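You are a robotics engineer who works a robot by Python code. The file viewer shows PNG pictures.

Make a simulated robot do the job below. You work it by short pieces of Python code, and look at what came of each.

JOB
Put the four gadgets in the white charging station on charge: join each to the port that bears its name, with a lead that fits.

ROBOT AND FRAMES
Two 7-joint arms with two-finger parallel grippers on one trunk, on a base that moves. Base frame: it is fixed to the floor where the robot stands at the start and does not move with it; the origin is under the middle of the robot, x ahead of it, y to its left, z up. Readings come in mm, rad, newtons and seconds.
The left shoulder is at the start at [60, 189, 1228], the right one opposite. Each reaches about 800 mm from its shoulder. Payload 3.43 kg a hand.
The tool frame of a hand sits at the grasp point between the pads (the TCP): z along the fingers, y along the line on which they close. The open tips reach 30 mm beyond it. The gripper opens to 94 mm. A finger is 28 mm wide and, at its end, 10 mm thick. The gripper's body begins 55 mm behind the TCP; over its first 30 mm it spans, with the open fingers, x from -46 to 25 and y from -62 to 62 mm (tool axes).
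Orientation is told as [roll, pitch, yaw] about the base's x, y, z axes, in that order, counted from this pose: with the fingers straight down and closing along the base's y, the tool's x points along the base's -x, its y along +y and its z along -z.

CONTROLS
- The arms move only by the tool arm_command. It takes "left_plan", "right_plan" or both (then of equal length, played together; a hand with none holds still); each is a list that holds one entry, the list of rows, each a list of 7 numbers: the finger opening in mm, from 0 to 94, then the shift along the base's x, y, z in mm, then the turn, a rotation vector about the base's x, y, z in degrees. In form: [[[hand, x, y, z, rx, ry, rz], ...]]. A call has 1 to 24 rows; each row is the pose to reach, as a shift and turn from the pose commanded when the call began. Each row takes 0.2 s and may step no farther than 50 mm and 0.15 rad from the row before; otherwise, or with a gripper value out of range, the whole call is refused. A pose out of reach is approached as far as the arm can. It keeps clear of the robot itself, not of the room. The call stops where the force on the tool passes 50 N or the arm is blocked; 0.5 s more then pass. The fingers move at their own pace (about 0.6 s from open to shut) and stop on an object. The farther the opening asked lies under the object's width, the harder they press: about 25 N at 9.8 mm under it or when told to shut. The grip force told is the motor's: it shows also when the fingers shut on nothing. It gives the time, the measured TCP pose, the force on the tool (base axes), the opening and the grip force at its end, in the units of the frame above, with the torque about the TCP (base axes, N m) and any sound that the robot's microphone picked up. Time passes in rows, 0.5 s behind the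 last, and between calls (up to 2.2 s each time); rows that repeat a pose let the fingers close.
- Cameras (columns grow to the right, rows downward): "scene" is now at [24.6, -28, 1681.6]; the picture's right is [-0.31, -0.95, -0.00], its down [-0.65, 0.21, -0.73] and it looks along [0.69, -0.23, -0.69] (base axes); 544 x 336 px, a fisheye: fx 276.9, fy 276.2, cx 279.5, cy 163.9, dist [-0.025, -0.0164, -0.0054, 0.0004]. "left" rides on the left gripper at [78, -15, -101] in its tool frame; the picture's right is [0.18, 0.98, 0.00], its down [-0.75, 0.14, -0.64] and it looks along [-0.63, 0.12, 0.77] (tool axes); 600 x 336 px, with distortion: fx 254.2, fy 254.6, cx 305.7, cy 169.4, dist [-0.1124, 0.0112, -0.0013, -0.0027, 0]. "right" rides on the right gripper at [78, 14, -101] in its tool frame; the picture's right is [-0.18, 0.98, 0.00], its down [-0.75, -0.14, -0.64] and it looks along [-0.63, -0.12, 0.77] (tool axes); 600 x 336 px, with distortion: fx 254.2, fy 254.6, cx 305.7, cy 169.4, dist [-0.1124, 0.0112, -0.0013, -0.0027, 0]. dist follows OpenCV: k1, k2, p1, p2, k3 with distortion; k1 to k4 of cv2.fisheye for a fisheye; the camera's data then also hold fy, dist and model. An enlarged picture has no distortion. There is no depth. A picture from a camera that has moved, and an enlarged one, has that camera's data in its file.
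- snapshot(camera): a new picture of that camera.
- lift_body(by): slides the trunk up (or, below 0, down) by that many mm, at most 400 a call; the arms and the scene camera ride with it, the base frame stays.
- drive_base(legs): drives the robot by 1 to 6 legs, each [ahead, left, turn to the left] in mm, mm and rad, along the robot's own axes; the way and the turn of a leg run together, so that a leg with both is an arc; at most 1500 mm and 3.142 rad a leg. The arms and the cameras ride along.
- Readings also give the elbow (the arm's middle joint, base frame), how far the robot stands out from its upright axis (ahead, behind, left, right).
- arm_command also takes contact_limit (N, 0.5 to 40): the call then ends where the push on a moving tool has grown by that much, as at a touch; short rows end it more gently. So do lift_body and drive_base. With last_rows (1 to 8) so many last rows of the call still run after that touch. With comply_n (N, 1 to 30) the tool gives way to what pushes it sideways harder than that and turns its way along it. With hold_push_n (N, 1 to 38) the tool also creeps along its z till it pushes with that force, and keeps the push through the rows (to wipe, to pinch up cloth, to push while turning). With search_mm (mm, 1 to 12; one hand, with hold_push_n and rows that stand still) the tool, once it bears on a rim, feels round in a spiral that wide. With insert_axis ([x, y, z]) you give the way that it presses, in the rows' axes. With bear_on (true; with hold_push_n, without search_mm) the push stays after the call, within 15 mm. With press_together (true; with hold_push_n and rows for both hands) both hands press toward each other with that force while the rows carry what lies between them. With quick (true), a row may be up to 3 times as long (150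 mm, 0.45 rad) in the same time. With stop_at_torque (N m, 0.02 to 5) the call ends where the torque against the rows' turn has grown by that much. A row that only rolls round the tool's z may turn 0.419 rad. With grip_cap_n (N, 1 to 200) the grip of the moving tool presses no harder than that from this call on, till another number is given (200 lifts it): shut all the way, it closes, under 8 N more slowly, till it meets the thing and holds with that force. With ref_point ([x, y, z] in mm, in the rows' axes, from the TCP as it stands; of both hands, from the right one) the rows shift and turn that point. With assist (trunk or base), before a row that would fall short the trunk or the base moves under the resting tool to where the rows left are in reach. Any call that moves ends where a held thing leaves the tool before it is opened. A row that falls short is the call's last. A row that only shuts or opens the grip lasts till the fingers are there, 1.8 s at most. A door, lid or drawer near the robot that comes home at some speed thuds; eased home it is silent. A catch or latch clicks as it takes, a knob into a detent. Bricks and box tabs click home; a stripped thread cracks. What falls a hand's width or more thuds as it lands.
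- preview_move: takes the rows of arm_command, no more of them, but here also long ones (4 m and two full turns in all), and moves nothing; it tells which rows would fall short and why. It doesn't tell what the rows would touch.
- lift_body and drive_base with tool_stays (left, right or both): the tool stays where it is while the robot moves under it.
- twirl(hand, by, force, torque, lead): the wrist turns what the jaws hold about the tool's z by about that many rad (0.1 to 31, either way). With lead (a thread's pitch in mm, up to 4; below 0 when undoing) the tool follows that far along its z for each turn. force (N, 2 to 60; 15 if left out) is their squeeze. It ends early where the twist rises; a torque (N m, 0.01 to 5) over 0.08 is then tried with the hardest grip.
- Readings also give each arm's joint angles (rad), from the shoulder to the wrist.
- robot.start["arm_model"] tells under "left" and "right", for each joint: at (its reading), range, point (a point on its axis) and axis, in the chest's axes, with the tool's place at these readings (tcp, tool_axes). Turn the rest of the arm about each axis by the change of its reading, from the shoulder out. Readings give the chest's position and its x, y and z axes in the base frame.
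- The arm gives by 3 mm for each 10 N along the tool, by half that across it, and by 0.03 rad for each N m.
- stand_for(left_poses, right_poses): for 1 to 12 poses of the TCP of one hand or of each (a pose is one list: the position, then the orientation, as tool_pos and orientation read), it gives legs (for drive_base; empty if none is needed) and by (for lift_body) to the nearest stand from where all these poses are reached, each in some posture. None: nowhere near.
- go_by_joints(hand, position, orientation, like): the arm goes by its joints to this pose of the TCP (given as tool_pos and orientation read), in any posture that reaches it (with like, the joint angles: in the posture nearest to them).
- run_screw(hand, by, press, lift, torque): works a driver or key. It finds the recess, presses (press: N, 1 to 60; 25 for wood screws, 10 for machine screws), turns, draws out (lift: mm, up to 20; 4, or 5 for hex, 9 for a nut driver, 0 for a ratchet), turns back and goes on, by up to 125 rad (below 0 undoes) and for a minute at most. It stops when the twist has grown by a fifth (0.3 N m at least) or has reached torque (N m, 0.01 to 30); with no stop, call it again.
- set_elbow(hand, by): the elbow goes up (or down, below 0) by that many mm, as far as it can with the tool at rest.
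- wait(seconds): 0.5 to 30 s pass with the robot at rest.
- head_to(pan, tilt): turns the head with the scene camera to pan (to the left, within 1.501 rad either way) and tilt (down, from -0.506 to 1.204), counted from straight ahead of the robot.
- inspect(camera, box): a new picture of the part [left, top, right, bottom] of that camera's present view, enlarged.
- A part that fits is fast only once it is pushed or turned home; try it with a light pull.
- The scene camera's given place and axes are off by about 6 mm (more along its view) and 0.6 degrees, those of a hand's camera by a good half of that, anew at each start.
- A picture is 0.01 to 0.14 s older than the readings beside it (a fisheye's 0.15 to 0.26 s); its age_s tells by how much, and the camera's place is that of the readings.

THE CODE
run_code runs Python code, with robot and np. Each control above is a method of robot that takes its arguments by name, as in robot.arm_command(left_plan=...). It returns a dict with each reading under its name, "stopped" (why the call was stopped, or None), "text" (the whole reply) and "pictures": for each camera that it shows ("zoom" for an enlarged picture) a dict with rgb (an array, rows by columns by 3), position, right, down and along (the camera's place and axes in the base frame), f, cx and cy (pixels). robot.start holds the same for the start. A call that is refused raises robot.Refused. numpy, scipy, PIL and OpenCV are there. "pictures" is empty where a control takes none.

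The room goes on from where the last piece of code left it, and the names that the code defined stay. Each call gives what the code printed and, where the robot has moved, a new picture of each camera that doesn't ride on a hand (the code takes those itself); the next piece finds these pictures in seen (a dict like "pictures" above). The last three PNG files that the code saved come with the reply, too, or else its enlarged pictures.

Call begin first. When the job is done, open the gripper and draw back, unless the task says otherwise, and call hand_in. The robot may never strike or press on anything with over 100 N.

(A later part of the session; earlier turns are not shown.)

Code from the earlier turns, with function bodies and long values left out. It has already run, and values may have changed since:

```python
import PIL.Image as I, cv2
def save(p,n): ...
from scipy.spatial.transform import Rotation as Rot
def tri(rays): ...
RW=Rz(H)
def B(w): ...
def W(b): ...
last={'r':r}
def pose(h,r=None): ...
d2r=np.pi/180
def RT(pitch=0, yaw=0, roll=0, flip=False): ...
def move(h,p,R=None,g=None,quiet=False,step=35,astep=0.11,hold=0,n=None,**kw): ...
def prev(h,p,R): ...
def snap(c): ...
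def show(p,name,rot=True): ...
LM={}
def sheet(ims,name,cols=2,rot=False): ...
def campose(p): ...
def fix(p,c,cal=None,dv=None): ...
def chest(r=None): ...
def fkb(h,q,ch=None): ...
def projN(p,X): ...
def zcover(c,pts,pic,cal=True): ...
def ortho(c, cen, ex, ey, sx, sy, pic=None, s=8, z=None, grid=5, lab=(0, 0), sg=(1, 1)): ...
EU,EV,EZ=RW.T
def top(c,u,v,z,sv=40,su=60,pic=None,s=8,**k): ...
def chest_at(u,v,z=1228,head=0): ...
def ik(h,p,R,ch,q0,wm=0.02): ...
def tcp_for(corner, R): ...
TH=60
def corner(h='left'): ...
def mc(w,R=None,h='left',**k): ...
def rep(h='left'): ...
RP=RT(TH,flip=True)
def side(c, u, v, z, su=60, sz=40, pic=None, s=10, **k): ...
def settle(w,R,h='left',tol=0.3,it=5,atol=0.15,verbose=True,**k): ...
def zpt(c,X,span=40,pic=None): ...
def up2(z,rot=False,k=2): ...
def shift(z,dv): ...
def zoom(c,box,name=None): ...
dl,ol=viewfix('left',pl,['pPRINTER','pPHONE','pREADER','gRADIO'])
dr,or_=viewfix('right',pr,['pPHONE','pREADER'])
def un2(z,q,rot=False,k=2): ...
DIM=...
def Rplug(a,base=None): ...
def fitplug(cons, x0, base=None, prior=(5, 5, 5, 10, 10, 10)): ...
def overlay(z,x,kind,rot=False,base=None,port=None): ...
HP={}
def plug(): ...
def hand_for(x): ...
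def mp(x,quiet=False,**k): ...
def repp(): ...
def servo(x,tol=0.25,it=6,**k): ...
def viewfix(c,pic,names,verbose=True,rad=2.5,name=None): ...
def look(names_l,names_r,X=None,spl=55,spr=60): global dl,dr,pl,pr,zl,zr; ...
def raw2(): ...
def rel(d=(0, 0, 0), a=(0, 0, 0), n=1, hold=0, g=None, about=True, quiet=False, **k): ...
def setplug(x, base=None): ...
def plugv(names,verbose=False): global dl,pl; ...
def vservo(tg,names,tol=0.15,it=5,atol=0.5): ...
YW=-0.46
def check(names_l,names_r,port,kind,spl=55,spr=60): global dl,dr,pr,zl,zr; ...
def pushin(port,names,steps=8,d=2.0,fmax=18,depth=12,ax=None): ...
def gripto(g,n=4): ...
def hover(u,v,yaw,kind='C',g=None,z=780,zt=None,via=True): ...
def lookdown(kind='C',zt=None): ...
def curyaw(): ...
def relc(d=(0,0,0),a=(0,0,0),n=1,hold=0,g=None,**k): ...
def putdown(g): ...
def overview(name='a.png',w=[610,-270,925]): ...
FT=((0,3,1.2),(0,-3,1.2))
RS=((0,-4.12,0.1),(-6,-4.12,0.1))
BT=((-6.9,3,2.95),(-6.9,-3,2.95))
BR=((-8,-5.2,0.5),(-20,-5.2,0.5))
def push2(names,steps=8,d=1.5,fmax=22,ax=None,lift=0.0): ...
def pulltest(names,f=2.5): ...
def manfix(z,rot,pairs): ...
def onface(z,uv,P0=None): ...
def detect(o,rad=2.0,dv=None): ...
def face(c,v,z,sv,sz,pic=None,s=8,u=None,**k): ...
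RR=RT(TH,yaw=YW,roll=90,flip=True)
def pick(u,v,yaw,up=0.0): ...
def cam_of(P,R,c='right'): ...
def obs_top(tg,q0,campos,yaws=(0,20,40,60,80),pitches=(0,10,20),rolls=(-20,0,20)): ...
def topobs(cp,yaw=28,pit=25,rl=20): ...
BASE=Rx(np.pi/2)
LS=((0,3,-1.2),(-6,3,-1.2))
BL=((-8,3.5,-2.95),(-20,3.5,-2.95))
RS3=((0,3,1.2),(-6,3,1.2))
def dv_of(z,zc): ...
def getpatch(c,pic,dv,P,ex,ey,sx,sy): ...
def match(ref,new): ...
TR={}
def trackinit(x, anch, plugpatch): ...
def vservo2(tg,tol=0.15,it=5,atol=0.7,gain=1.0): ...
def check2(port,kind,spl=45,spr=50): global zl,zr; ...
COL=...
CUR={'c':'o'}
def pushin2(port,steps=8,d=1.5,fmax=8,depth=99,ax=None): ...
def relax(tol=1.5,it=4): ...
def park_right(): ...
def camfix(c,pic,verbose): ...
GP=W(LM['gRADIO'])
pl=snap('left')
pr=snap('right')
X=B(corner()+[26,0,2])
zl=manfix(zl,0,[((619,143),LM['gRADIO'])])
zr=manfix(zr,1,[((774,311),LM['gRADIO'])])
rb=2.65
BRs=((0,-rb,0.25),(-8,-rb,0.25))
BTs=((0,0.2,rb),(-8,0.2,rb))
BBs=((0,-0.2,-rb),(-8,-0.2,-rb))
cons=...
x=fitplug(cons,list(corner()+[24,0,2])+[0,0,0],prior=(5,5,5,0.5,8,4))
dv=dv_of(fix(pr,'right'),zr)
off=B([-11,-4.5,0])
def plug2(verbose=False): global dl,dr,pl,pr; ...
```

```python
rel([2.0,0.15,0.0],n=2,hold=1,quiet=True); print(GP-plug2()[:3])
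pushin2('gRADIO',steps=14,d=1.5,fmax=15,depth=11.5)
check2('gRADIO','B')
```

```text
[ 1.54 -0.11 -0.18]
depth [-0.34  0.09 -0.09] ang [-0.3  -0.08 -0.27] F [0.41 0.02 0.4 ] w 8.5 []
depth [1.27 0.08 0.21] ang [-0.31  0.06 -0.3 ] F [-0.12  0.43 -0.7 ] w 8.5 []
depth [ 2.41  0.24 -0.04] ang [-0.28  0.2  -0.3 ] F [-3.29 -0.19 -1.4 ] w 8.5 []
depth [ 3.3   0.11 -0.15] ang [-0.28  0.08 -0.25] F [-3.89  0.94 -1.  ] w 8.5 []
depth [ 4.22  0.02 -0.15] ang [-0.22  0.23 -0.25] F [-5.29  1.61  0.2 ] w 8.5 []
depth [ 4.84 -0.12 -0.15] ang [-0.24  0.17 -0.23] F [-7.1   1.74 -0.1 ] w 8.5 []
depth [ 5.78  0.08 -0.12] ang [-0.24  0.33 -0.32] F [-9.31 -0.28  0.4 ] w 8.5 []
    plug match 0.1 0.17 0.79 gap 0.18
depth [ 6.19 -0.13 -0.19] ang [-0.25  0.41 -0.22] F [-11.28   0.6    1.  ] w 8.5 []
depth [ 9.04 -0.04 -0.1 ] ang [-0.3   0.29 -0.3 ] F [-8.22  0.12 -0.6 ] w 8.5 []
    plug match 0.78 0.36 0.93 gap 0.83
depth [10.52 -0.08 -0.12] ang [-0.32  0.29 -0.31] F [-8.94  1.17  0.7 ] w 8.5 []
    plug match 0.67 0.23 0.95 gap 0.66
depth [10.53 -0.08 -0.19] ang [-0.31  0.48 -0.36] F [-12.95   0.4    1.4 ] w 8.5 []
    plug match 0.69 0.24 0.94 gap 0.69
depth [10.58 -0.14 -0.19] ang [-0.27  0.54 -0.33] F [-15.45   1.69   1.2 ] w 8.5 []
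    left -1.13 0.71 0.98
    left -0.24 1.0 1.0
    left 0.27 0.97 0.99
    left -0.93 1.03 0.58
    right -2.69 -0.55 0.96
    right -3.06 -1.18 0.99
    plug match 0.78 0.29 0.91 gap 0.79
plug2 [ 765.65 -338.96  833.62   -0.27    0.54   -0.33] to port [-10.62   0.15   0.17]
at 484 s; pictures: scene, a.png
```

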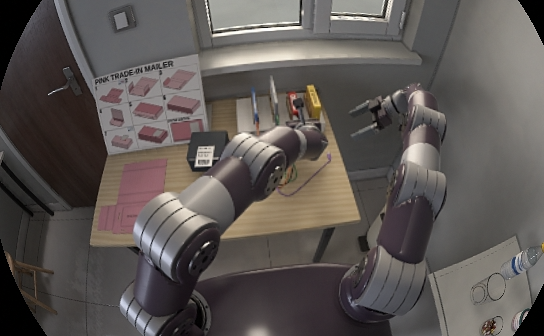

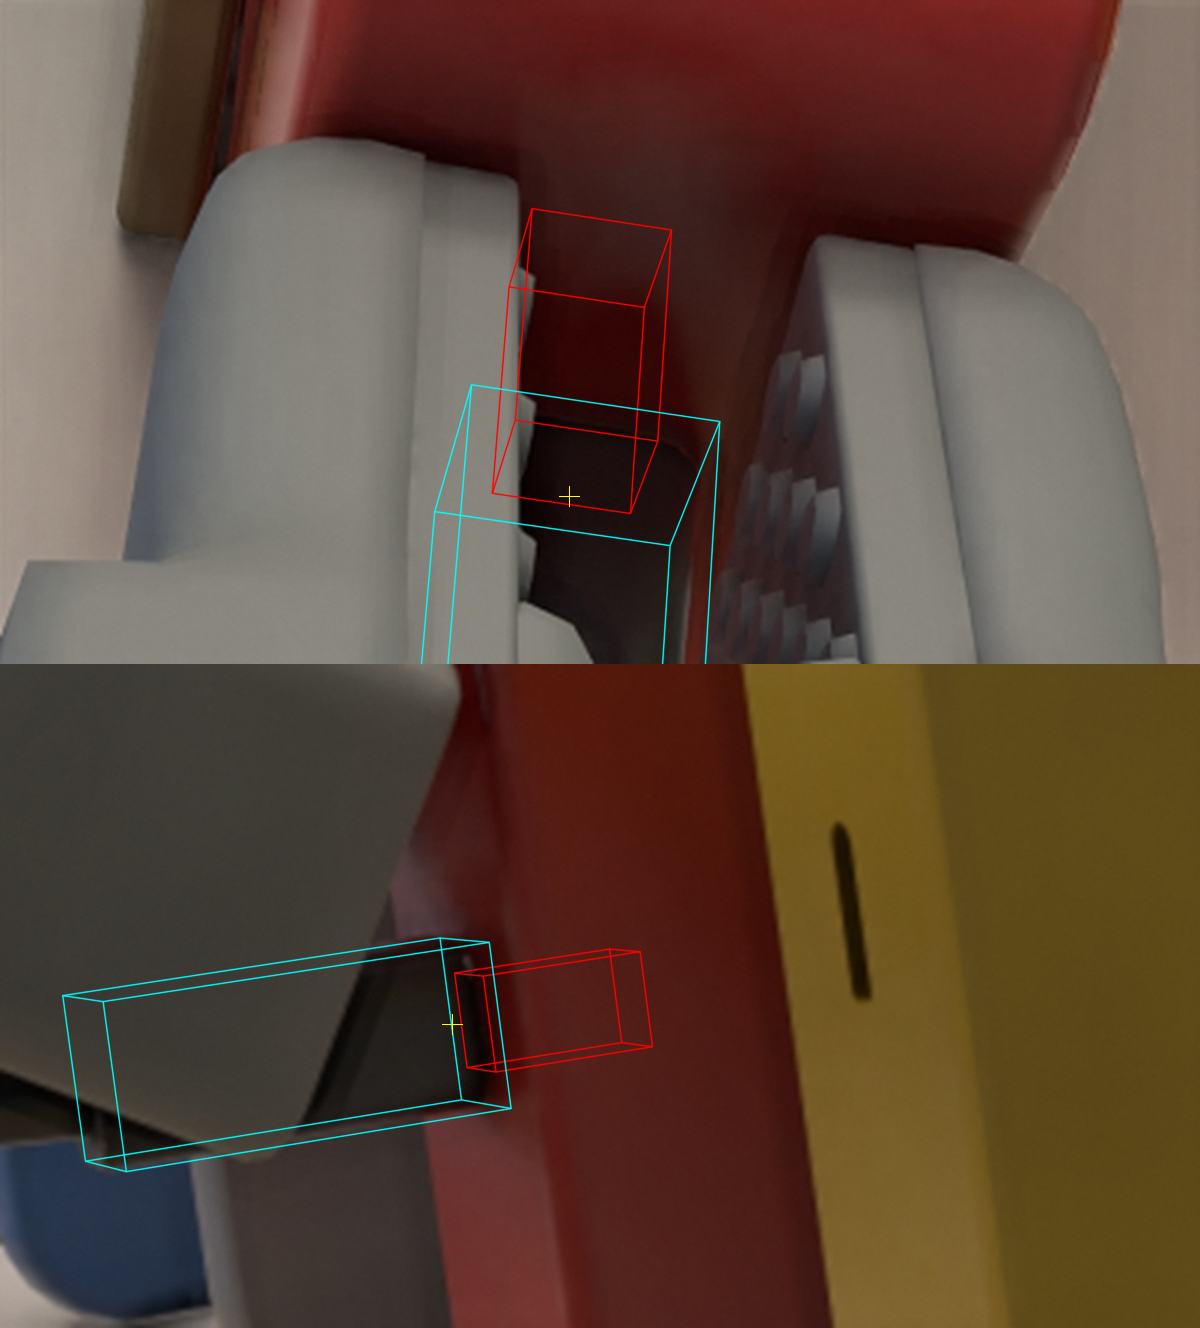

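```python
def lefttip():
    global pl,dl
    pl=snap('left'); dl=camfix('left',pl,False); t,Rc=campose(fix(pl,'left',dv=dl)); return W(t+Rc@HP['ct'])
relax(); gripto(16); rel([-3,0,-1],hold=1,quiet=True); gripto(0); repp()
x0=lefttip()
for i in range(5):
    r=rel([1.5,0,0],n=2,hold=2,quiet=True); F=W(r['left_wrist_force']); print(lefttip()-x0,F)
    if F[0]<-12.5: break
relax(); gripto(17); rel([-14,0,15],n=2,hold=1)
look([],[],X=GP-[8,0,0],spl=55,spr=70); raw2()
```

```text
relaxed [-0.88  0.17 -0.9 ]
plug [ 762.99 -337.5   833.43   -0.15    0.09   -0.17] F [ 0.14  0.18 -0.1 ] w 8.6 gf 25.3 stop False
[0.02 0.   0.02] [-3.69 -0.12  1.  ]
[ 0.05 -0.13  0.03] [-5.49 -1.61  1.5 ]
[ 0.2  -0.5  -0.05] [-9.84 -0.39  1.3 ]
[ 0.24 -0.62 -0.04] [-13.42   0.59   1.8 ]
relaxed [-0.05  0.82  0.1 ]
plug [ 749.19 -337.67  847.72   -0.12   -0.03   -0.35] F [0.02 0.1  0.4 ] w 16.5 gf 0.3 stop False
at 501 s; pictures: scene, a.png, b.png
```

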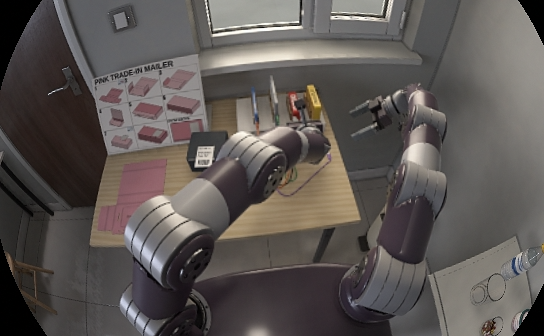

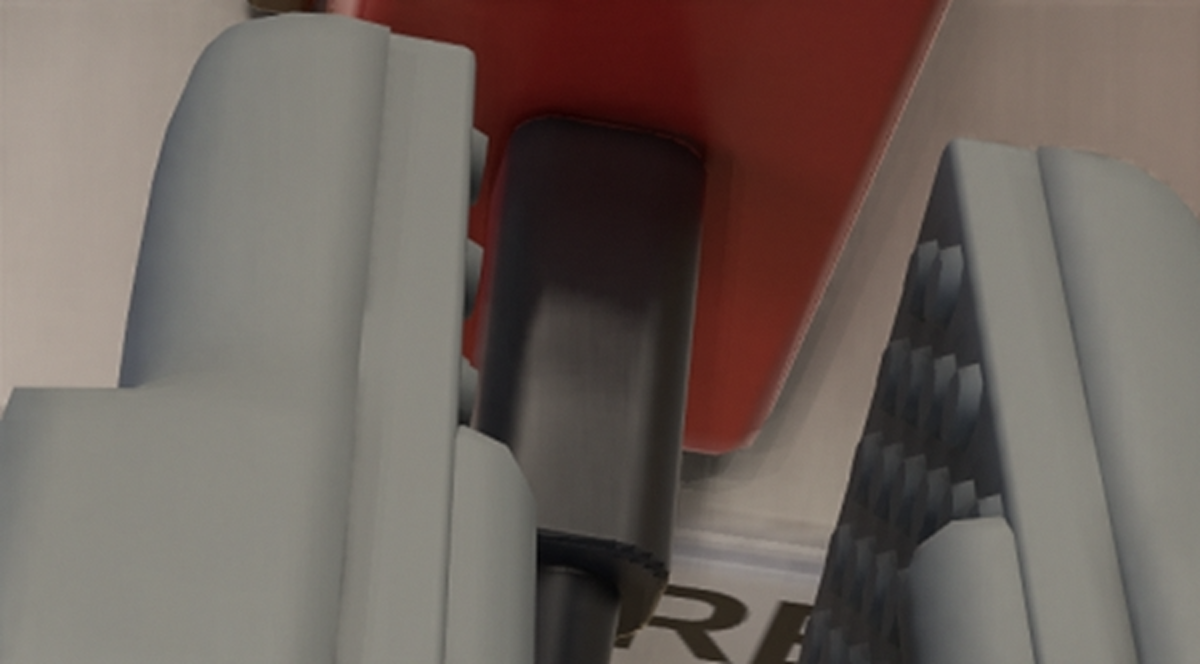

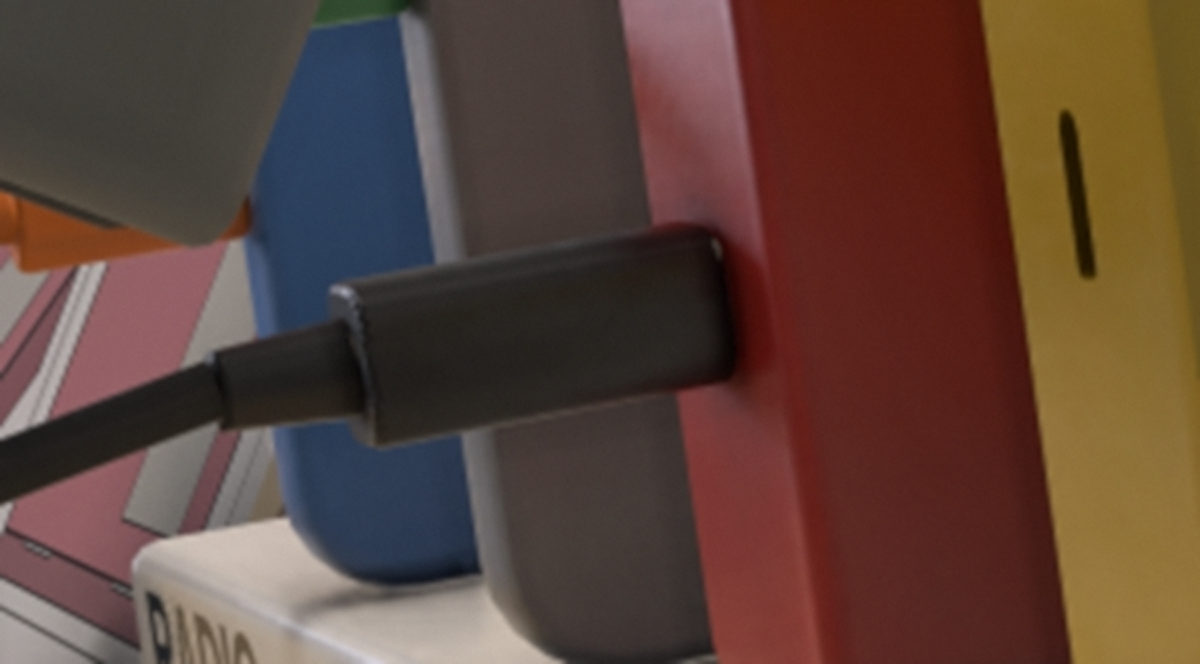

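```python
mc([715,-345,900],RP,step=20,contact_limit=5)
mc([610,-330,960],RP)
GP=W(LM['gPRINTER'])
for (u,v,z,hd) in [(190,-190,1064,-0.35),(190,-190,984,-0.35),(200,-190,1024,-0.4)]:
    ch=chest_at(u,v,z,hd); q0=np.array(last['r']['left_joint angles'])+[0.3,0,0,0,0,0,0]
    for n,cn,R in [('pick',[638,-427,764],RP),('g',[745,GP[1],GP[2]],RR)]:
        q,ep,er,m=ik('left',tcp_for(B(cn),R),R,ch,q0); q0=q; print(u,v,z,hd,n,q,round(ep,1),round(m,2))
    P,R=topobs([615,-415,1060],yaw=25); print('  right',ik('right',P,R,ch,np.array([-0.2,0.7,0,1.3,-2.5,-0.9,2.5])))
r=move('right',B([500,-600,950]),RT(22,yaw=85,roll=0)); 
show(snap('right'),'a.png')
```

```text
corner [ 714.74 -344.67  899.99] rel rpy [-0.06  0.01  0.11] F [ 0.24 -0.35 -0.1 ] w 16.5 gf 0.1 stop None
corner [ 609.74 -330.62  960.19] rel rpy [-0.17  0.01 -0.09] F [-0.61  0.01  1.1 ] w 16.5 gf 0.0 stop None
190 -190 1064 -0.35 pick [-0.9   0.72  1.17  0.7   1.61 -0.96  2.49] 0.0 0.49
190 -190 1064 -0.35 g [-0.77  1.9  -0.15  0.37  1.61 -1.62  0.55] 0.2 0.3
  right (array([-0.21,  0.66,  0.13,  1.29, -2.5 , -0.95,  2.29]), np.float64(0.00698699288327289), np.float64(0.00045999122864033305), np.float64(0.3667383250964189))
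190 -190 984 -0.35 pick [-0.9   0.46  1.15  0.9   1.66 -0.97  2.39] 0.0 0.51
190 -190 984 -0.35 g [-0.77  1.41  0.13  0.69  1.61 -1.62  0.66] 0.0 0.38
  right (array([-0.21,  0.59,  0.12,  1.13, -2.57, -1.15,  2.44]), np.float64(0.007293199029272291), np.float64(0.0004822531232824394), np.float64(0.28908029869996366))
200 -190 1024 -0.4 pick [-0.88  0.54  1.19  0.86  1.64 -0.98  2.49] 0.0 0.47
200 -190 1024 -0.4 g [-0.75  1.48  0.13  0.7   1.63 -1.64  0.74] 0.0 0.37
  right (array([-0.26,  0.62,  0.13,  1.23, -2.54, -1.05,  2.37]), np.float64(0.0069929585231013934), np.float64(0.00047062666805861486), np.float64(0.3242637484722235))
right W [ 499.22 -598.03  951.6 ] rpy [ -0.06 -22.17  84.86] F [ 0.08 -0.12 -0.4 ] w 94.0 gf 0.0 stop None
   > right joints allow a turn about the tool's z of: [2.269, -3.665]
at 507 s; pictures: scene, a.png
```

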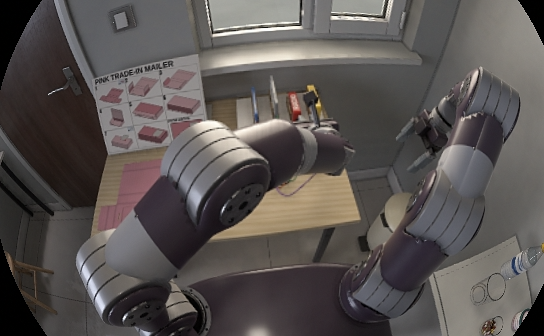

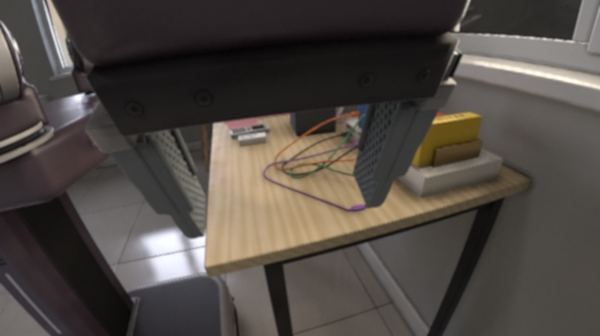

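```python
r=move('right',B([640,-560,1050]),RT(35,yaw=55,roll=10))
r=robot.drive_base(legs=[[0,0,-0.38],[72,29,0]]); last['r']=r; print(r['text'])
print(W(r['chest position']))
```

```text
right W [ 639.89 -561.01 1049.6 ] rpy [ 12.26 -33.92  48.19] F [0.21 0.57 0.4 ] w 94.0 gf 0.1 stop None
   > right joints allow a turn about the tool's z of: [1.396, -4.538]
clock: 511.9
left_tool_pos: [663.8, -379.3, 984.0]
left_orientation: [0.002, 1.047, 2.95]
left_wrist_force: [0.8, -0.6, 0.3]
left_moment: [0.04, 0.02, -0.03]
left_gripper_width: 16.5
left_grasp_force: 0.1
left_joint angles: [-0.953, 0.18, 0.864, 1.288, 1.59, -0.784, 2.159]
left_elbow: [396.7, -143.1, 1250.0]
right_tool_pos: [667.1, -615.3, 1049.2]
right_orientation: [0.214, -0.595, 0.647]
right_wrist_force: [0.3, 0.4, 0.2]
right_moment: [0.01, -0.01, 0.01]
right_gripper_width: 94.0
right_grasp_force: 0.1
right_joint angles: [0.616, 0.717, 0.052, 1.066, -2.536, -1.501, 1.513]
right_elbow: [415.0, -521.2, 1255.1]
trunk travel left (down, up): [-616.0, 374.0]
robot x, y, heading: [228.6, -149.0, -0.196]
stands out: [580.0, 262.0, 279.0, 547.0]
chest position: [228.6, -151.5, 1044.2]
chest axes: [[0.9811, -0.1937, -0.0009], [0.1937, 0.9811, 0.0017], [0.0006, -0.0019, 1.0]]
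head pan, tilt: [-0.15, 0.951]
[ 196.64 -191.16 1044.2 ]
at 512 s; pictures: scene
```

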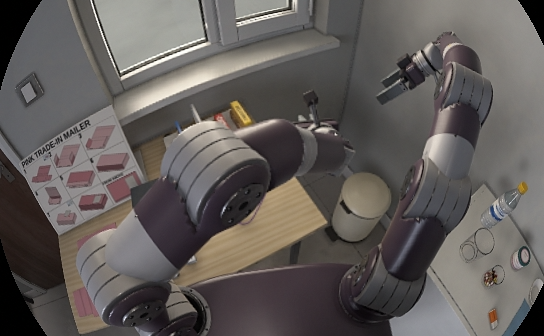

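```python
r=robot.lift_body(by=-45); last['r']=r; print(W(r['chest position']))
r=robot.head_to(pan=0.15,tilt=0.95); last['r']=r
r=mc([650,-410,900],RT(52,flip=True),g=94,hold=1); print(r['left_joint angles'])
p=snap('left'); save(p,'b.png')
viewfix('left',p,['pO2','gPRINTER'],name='c.png')
I.fromarray(top('left',670,-410,766,120,120,pic=p,s=7,grid=10)).save('a.png')
```

```text
[ 197.72 -190.86  998.5 ]
corner [ 649.98 -410.19  900.7 ] rel rpy [ 0.11  8.03 -0.22] F [-0.44  0.9  -0.1 ] w 93.9 gf 0.1 stop None
[-0.808, 0.183, 0.801, 1.346, 1.892, -0.876, 2.079]
left dv [ 0.05  0.26 -0.08  0.38 -0.09  0.44] res [ 0.03  0.   -0.22 -0.05]
at 516 s; pictures: scene, b.png, c.png, a.png
```

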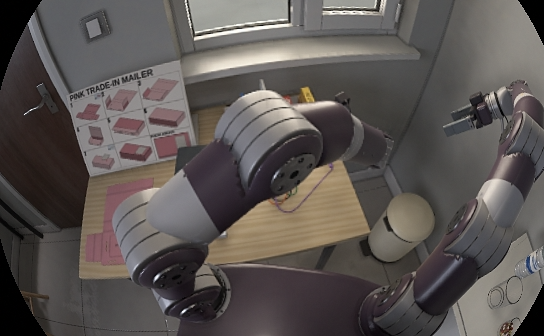

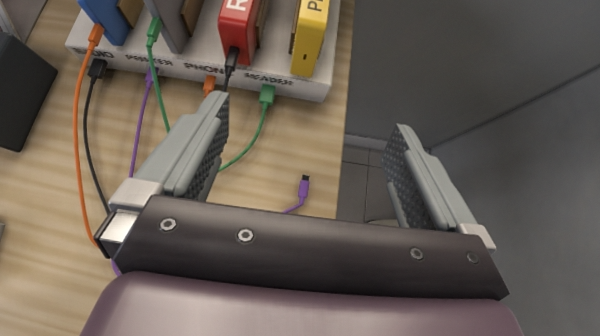

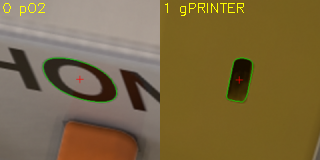

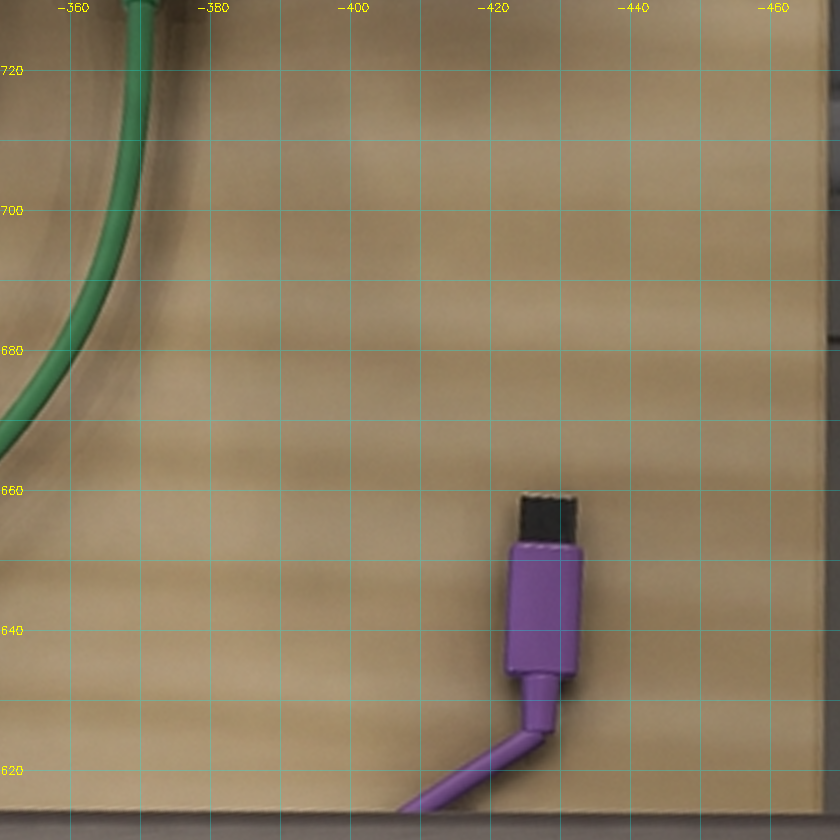

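```python
hover(638.5,-427.5,-2.5,'C',g=21)
```

```text
corner [ 638.15 -427.83  779.09] rel rpy [ 0.03  0.01 -2.21] F [-0.46  0.8   0.4 ] w 20.6 gf 0.1 stop None
[-0.885, 0.469, 1.0, 1.138, 1.573, -0.953, 2.517]
at 519 s; pictures: scene, b.png, a.png
```

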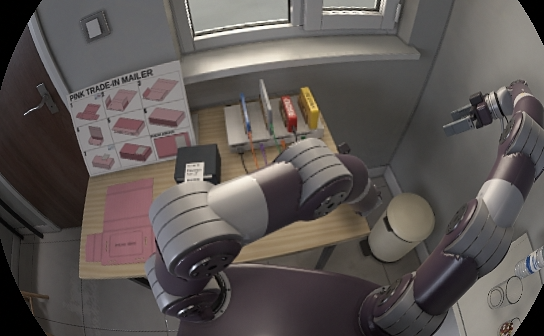

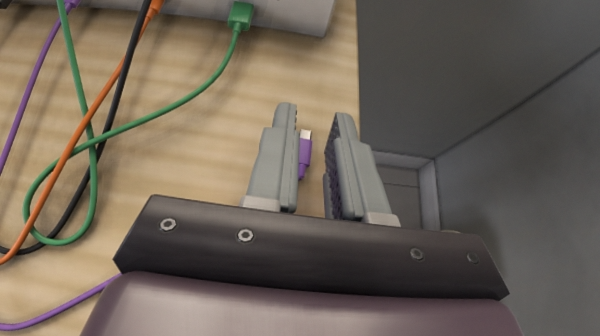

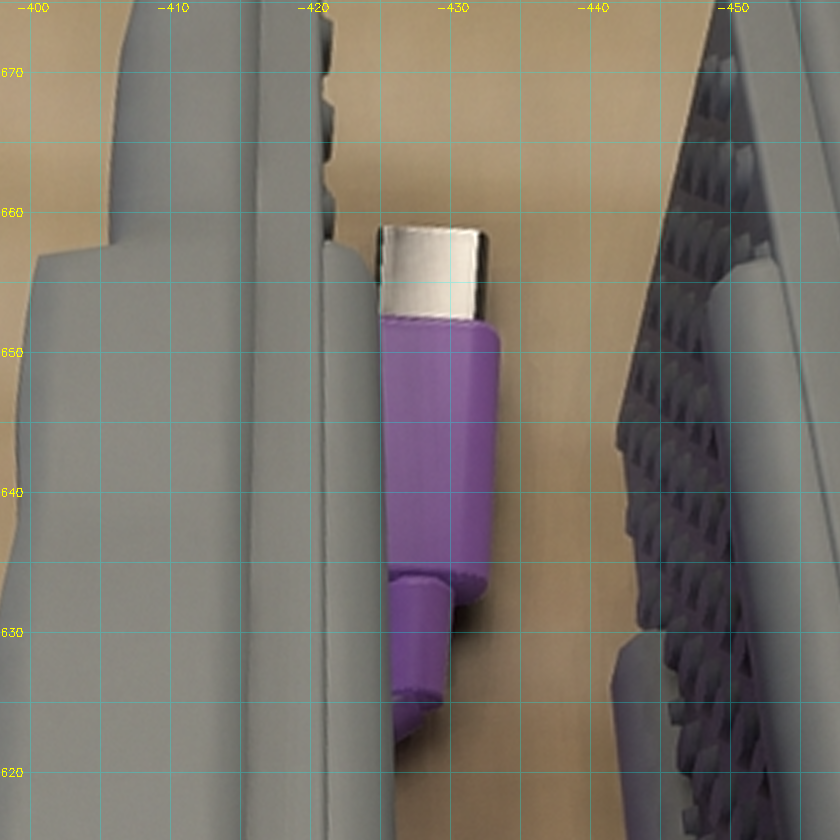

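```python
pick(638.2,-428.3,-3)
```

```text
corner [ 639.73 -429.31  762.57] rel rpy [ 0.03  0.07 -3.35] F [-0.63 -0.09  0.3 ] w 20.6 gf 0.0 stop stopped in row 10 (left hand): the force on the tool changed by as much as was asked; the commanded pose now lies on the row's line, as far along as the tool got
   > stopped in row 10 (left hand): the force on the tool changed by as much as was asked; the commanded pose now lies on the row's line, as far along as the tool got
corner [ 639.81 -429.18  764.28] rel rpy [-0.23 -0.28 -3.29] F [ 0.59 -0.11  0.2 ] w 10.0 gf 7.8 stop None
corner [ 639.93 -428.99  764.38] rel rpy [-0.06 -0.28 -3.16] F [-0.21 -0.57 -0.4 ] w 9.9 gf 23.6 stop None
at 525 s; pictures: scene, b.png, a.png
```

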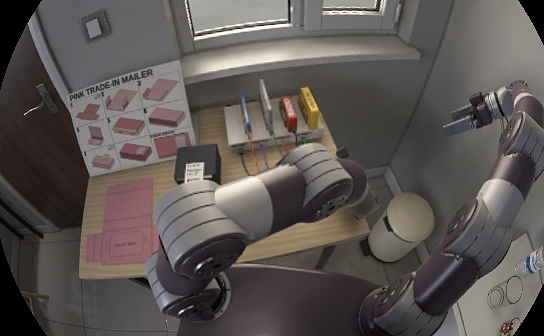

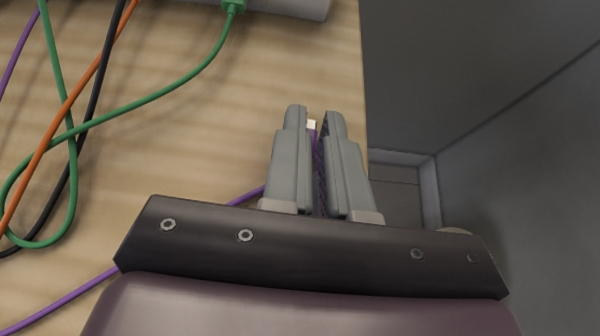

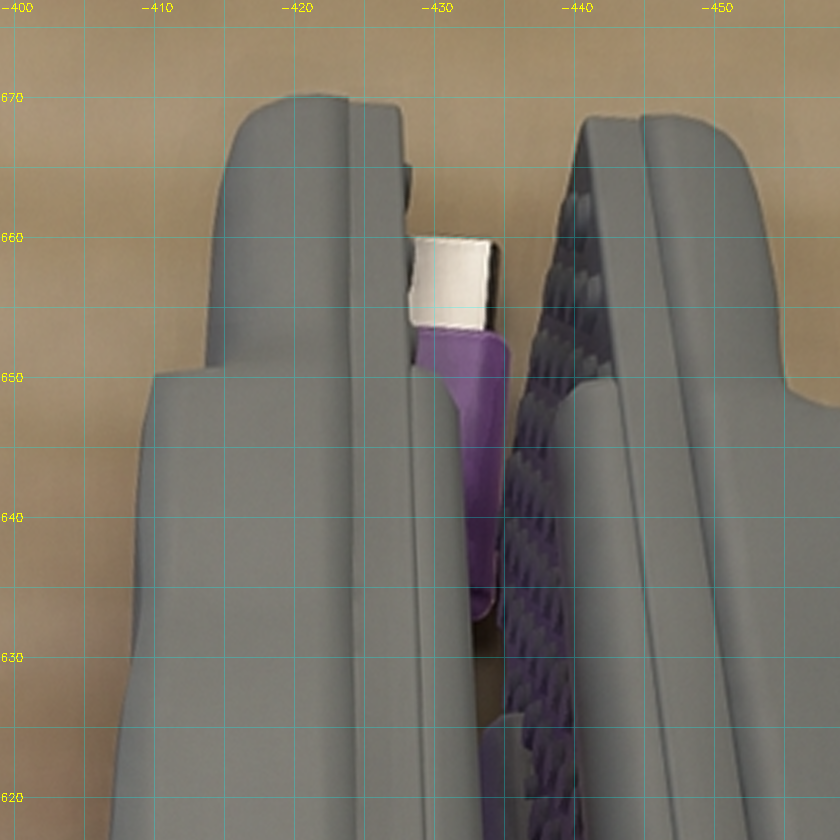

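```python
relc([0,0,25],n=2,hold=1)
mc([690,-410,870],RP,step=20,contact_limit=5)
prev('left',tcp_for(B([700,-405,865]),RR),RR)
r=mc([700,-405,865],RR,astep=0.09,hold=1); print(r['left_joint angles'])
prev('left',tcp_for(B([GP[0]-4,GP[1],GP[2]]),RR),RR)
r=mc([GP[0]-33,GP[1],GP[2]+0.3],RR,step=10,hold=1,contact_limit=4); print(r['left_joint angles'])
print([W(p) for p in fkb('left',last['r']['left_joint angles'])[2]])
P,R=topobs([615,-415,1050],yaw=25); print(W(P),W(pose('right')[0]))
prev('right',P+[0,0,40],R)
```

```text
corner [ 689.54 -409.93  868.88] rel rpy [-0.29  0.35 -0.46] F [ 1.03 -0.5  -0.6 ] w 9.9 gf 24.2 stop None
every row is in reach
corner [ 700.03 -404.94  865.57] rel rpy [89.92 -0.32 -0.59] F [-1.18  0.22 -0.1 ] w 9.9 gf 24.2 stop None
[-0.84, 1.171, 0.37, 0.81, 1.682, -1.689, 0.789]
every row is in reach
corner [ 721.81 -404.52  841.42] rel rpy [90.25  0.26 -0.42] F [0.27 0.36 0.6 ] w 9.9 gf 24.3 stop None
[-0.799, 1.286, 0.319, 0.719, 1.658, -1.66, 0.756]
[array([322.28, -36.95, 900.04]), array([ 322.35,  -37.09, 1000.04]), array([ 380.34, -178.  , 1044.38]), array([ 440.35, -323.61, 1004.11]), array([ 473.34, -403.9 ,  970.03]), array([ 524.47, -527.73,  844.04]), array([ 585.37, -493.22,  843.88])]
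[ 714.85 -360.85  990.17] [ 541.94 -727.88 1003.6 ]
every row is in reach
at 536 s; pictures: scene
```

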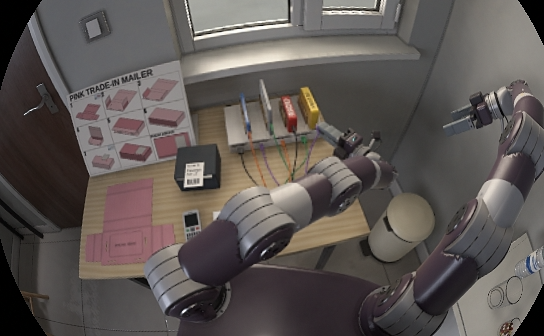

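```python
r=move('right',B([660,-620,1050]),RT(32,yaw=42,roll=12))
r=move('right',P+[0,0,40],R); r=move('right',P,R,hold=1); print(r['right_joint angles'])
pl=snap('left'); pr=snap('right'); sheet([pl['rgb'],pr['rgb'][::-1,::-1]],'d.png',1)
X=B(corner()+[24,0,0])
zl=zpt('left',X,50,pl); zr=zpt('right',X,60,pr); raw2(); I.open('d.png').save('d.png')
```

```text
right W [ 658.05 -620.8  1049.4 ] rpy [ 14.21 -31.11  34.55] F [ 0.15 -0.84 -0.5 ] w 94.0 gf 0.1 stop None
   > right joints allow a turn about the tool's z of: [1.047, -4.887]
right W [ 717.11 -359.92 1031.2 ] rpy [ 21.6  -23.43  15.93] F [-0.23 -0.67  0.3 ] w 94.0 gf 0.1 stop None
   > right joints allow a turn about the tool's z of: [0.524, -5.411]
right W [ 714.5  -359.74  989.9 ] rpy [ 21.89 -23.32  15.99] F [-0.9   0.07 -1.1 ] w 94.0 gf 0.0 stop None
   > right joints allow a turn about the tool's z of: [0.524, -5.411]
[-0.243, 0.593, 0.11, 1.23, -2.55, -1.073, 2.391]
at 541 s; pictures: scene, a.png, b.png, d.png
```

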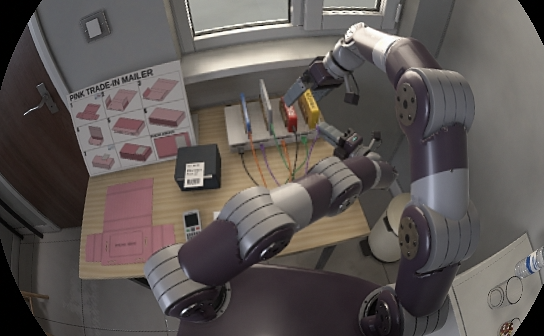

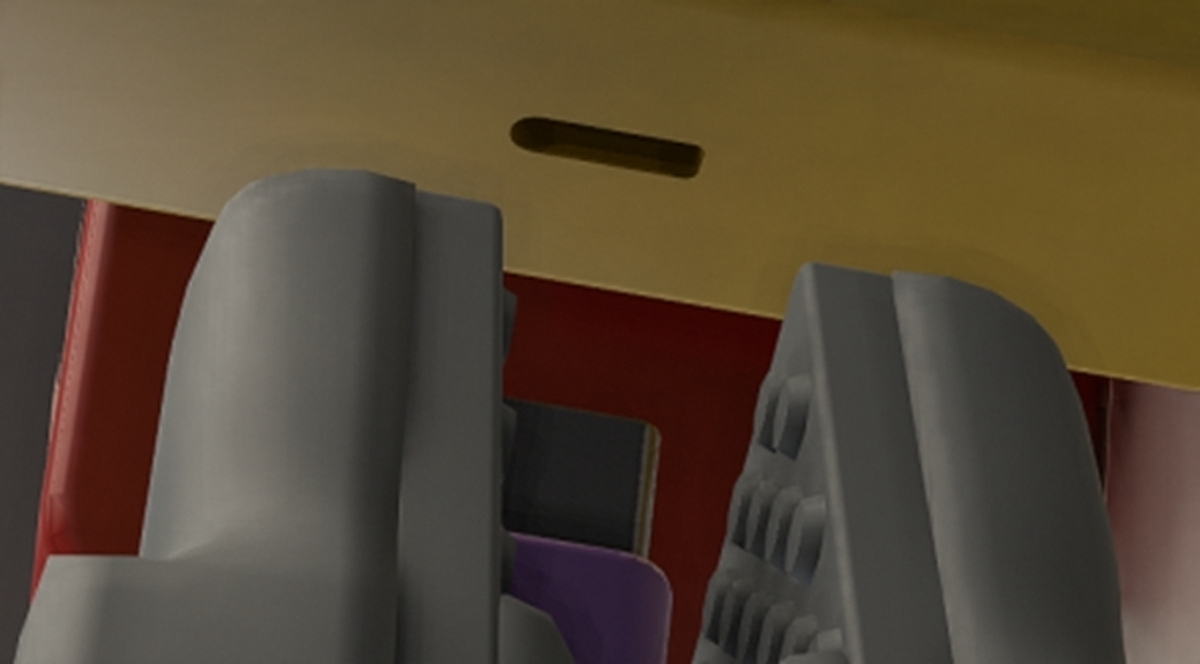

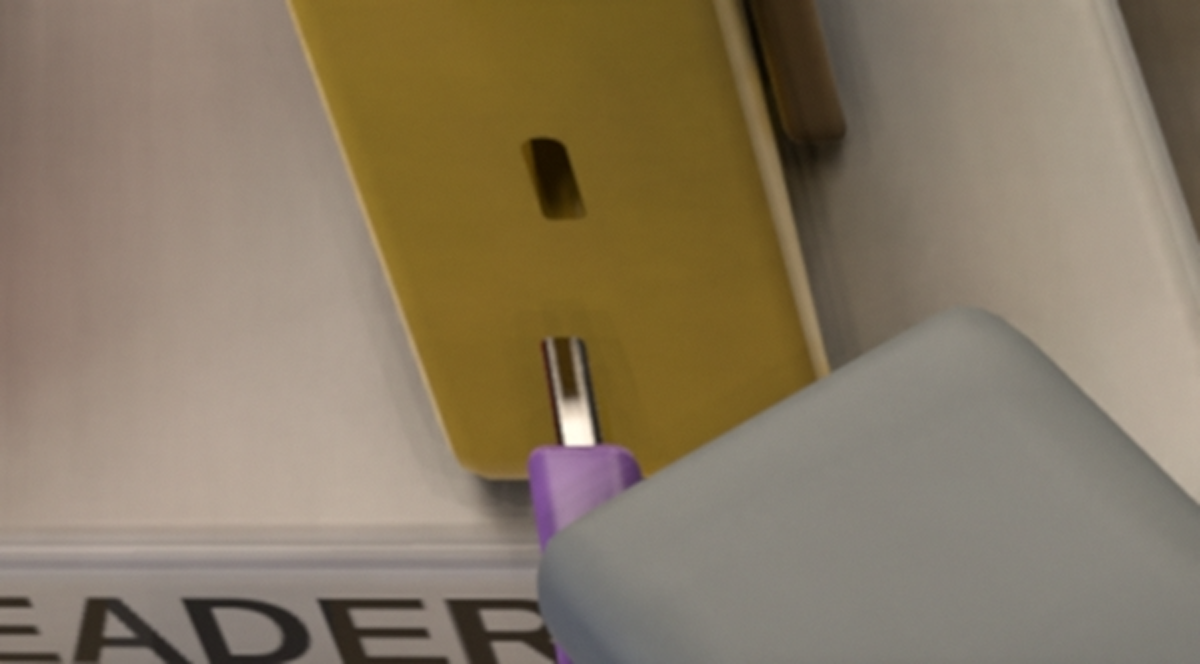

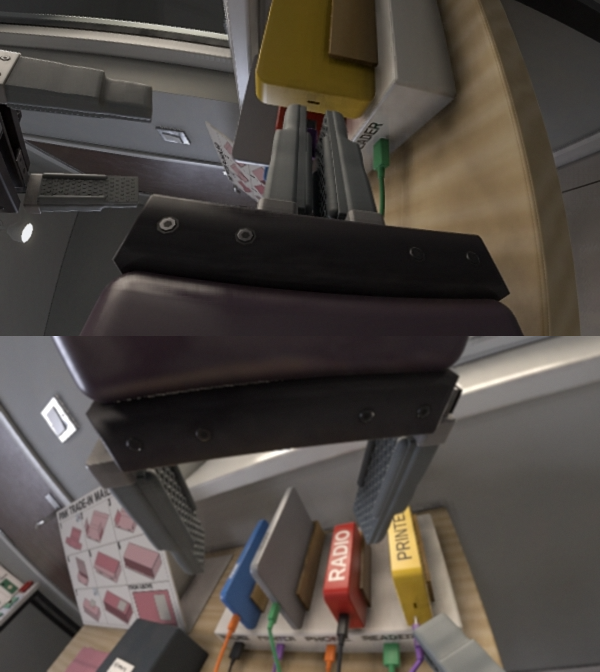

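```python
CUR['c']='v'; CUR['ax']=(-EV,EU)
zl=manfix(zl,0,[((607,147),LM['gPRINTER'])]); zr=manfix(zr,1,[((553,179),LM['gPRINTER'])])
cons=[(zl,0,(512,398),*FT),(zl,0,(645,422),*FT),(zl,0,(661,440),*RS),(zl,0,(649,555),*RS),(zl,0,(515,532),*BT),(zl,0,(632,553),*BT),(zl,0,(671,605),*BR),(zl,0,(664,660),*BR),
(zr,1,(564,337),(0,4.12,0)),(zr,1,(542,345),*LS),(zr,1,(556,442),*LS),(zr,1,(586,345),*RS3),(zr,1,(601,442),*RS3),(zr,1,(528,470),*BL),(zr,1,(540,545),*BL)]
x=fitplug(cons,list(corner()+[20,0,0])+[0,0,0],base=BASE,prior=(5,5,5,5,5,8)); setplug(x,BASE); print(GP-x[:3])
sheet([overlay(zl,x,'C',base=BASE,port=LM['gPRINTER']),overlay(zr,x,'C',True,base=BASE,port=LM['gPRINTER'])],'b.png',1)
trackinit(x,{'left':[([752.8,-392,794.6],14,12),([752.5,-434,764],14,12),([753,-434,801],14,10),(GP+[1,-8,35],16,14)],'right':[([753,-355,794.6],14,12),([753,-377,794.6],14,12),([753.5,-290,794.6],12,12)]},([-8,0,4.5],14,12))
print(plug2(True))
vservo2([GP[0]-3,GP[1],GP[2],0,0,YW],tol=0.18,it=5,gain=0.7)
check2('gPRINTER','C'); I.open('c.png').save('c.png')
```

```text
manfix [-1.36  0.8   1.32] [0. 0.]
manfix [-0.41 -0.44 -0.36] [-0.  0.]
plug [ 741.42 -403.64  842.22    2.01    0.42   -1.5 ] res [-0.06 -0.15 -0.03 -0.03  0.17  0.12 -0.02  0.04  0.08 -0.1   0.03  0.05  0.08  0.11 -0.06 -0.15]
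[13.51 -0.93 -0.49]
    left 0.45 0.46 1.0
    left 0.31 0.48 1.0
    left 0.27 0.35 1.0
    left 0.31 0.24 1.0
    right -0.22 -0.22 1.0
    right -0.2 -0.22 1.0
    right -0.3 -0.22 1.0
    plug match -0.03 0.02 1.0 gap 0.0
[ 741.43 -403.65  842.22    2.04    0.42   -1.53]
  e [10.5  -0.93 -0.49 -2.04 -0.42  1.07]
  e [-0.83  0.55  0.58  0.15  0.33  0.01]
  e [-0.73  0.3  -0.28 -0.    0.39  0.01]
  e [-0.64  0.19 -0.28 -0.01  0.38  0.02]
  e [ 0.57 -0.15 -0.29  0.04  0.38  0.07]
  e [ 0.47 -0.21 -0.19  0.03  0.37  0.06]
    left -0.17 -0.57 1.0
    left -0.45 -0.51 0.99
    left -0.14 -0.72 0.93
    left -0.33 -0.78 0.97
    right -0.29 -0.4 1.0
    right -0.25 -0.4 1.0
    right -0.42 -0.42 1.0
    plug match 0.16 0.12 0.93 gap 0.16
plug2 [ 751.46 -404.37  841.92   -0.03   -0.37   -0.52] to port [ 3.47 -0.21 -0.19]
at 544 s; pictures: scene, b.png, a.png, c.png
```

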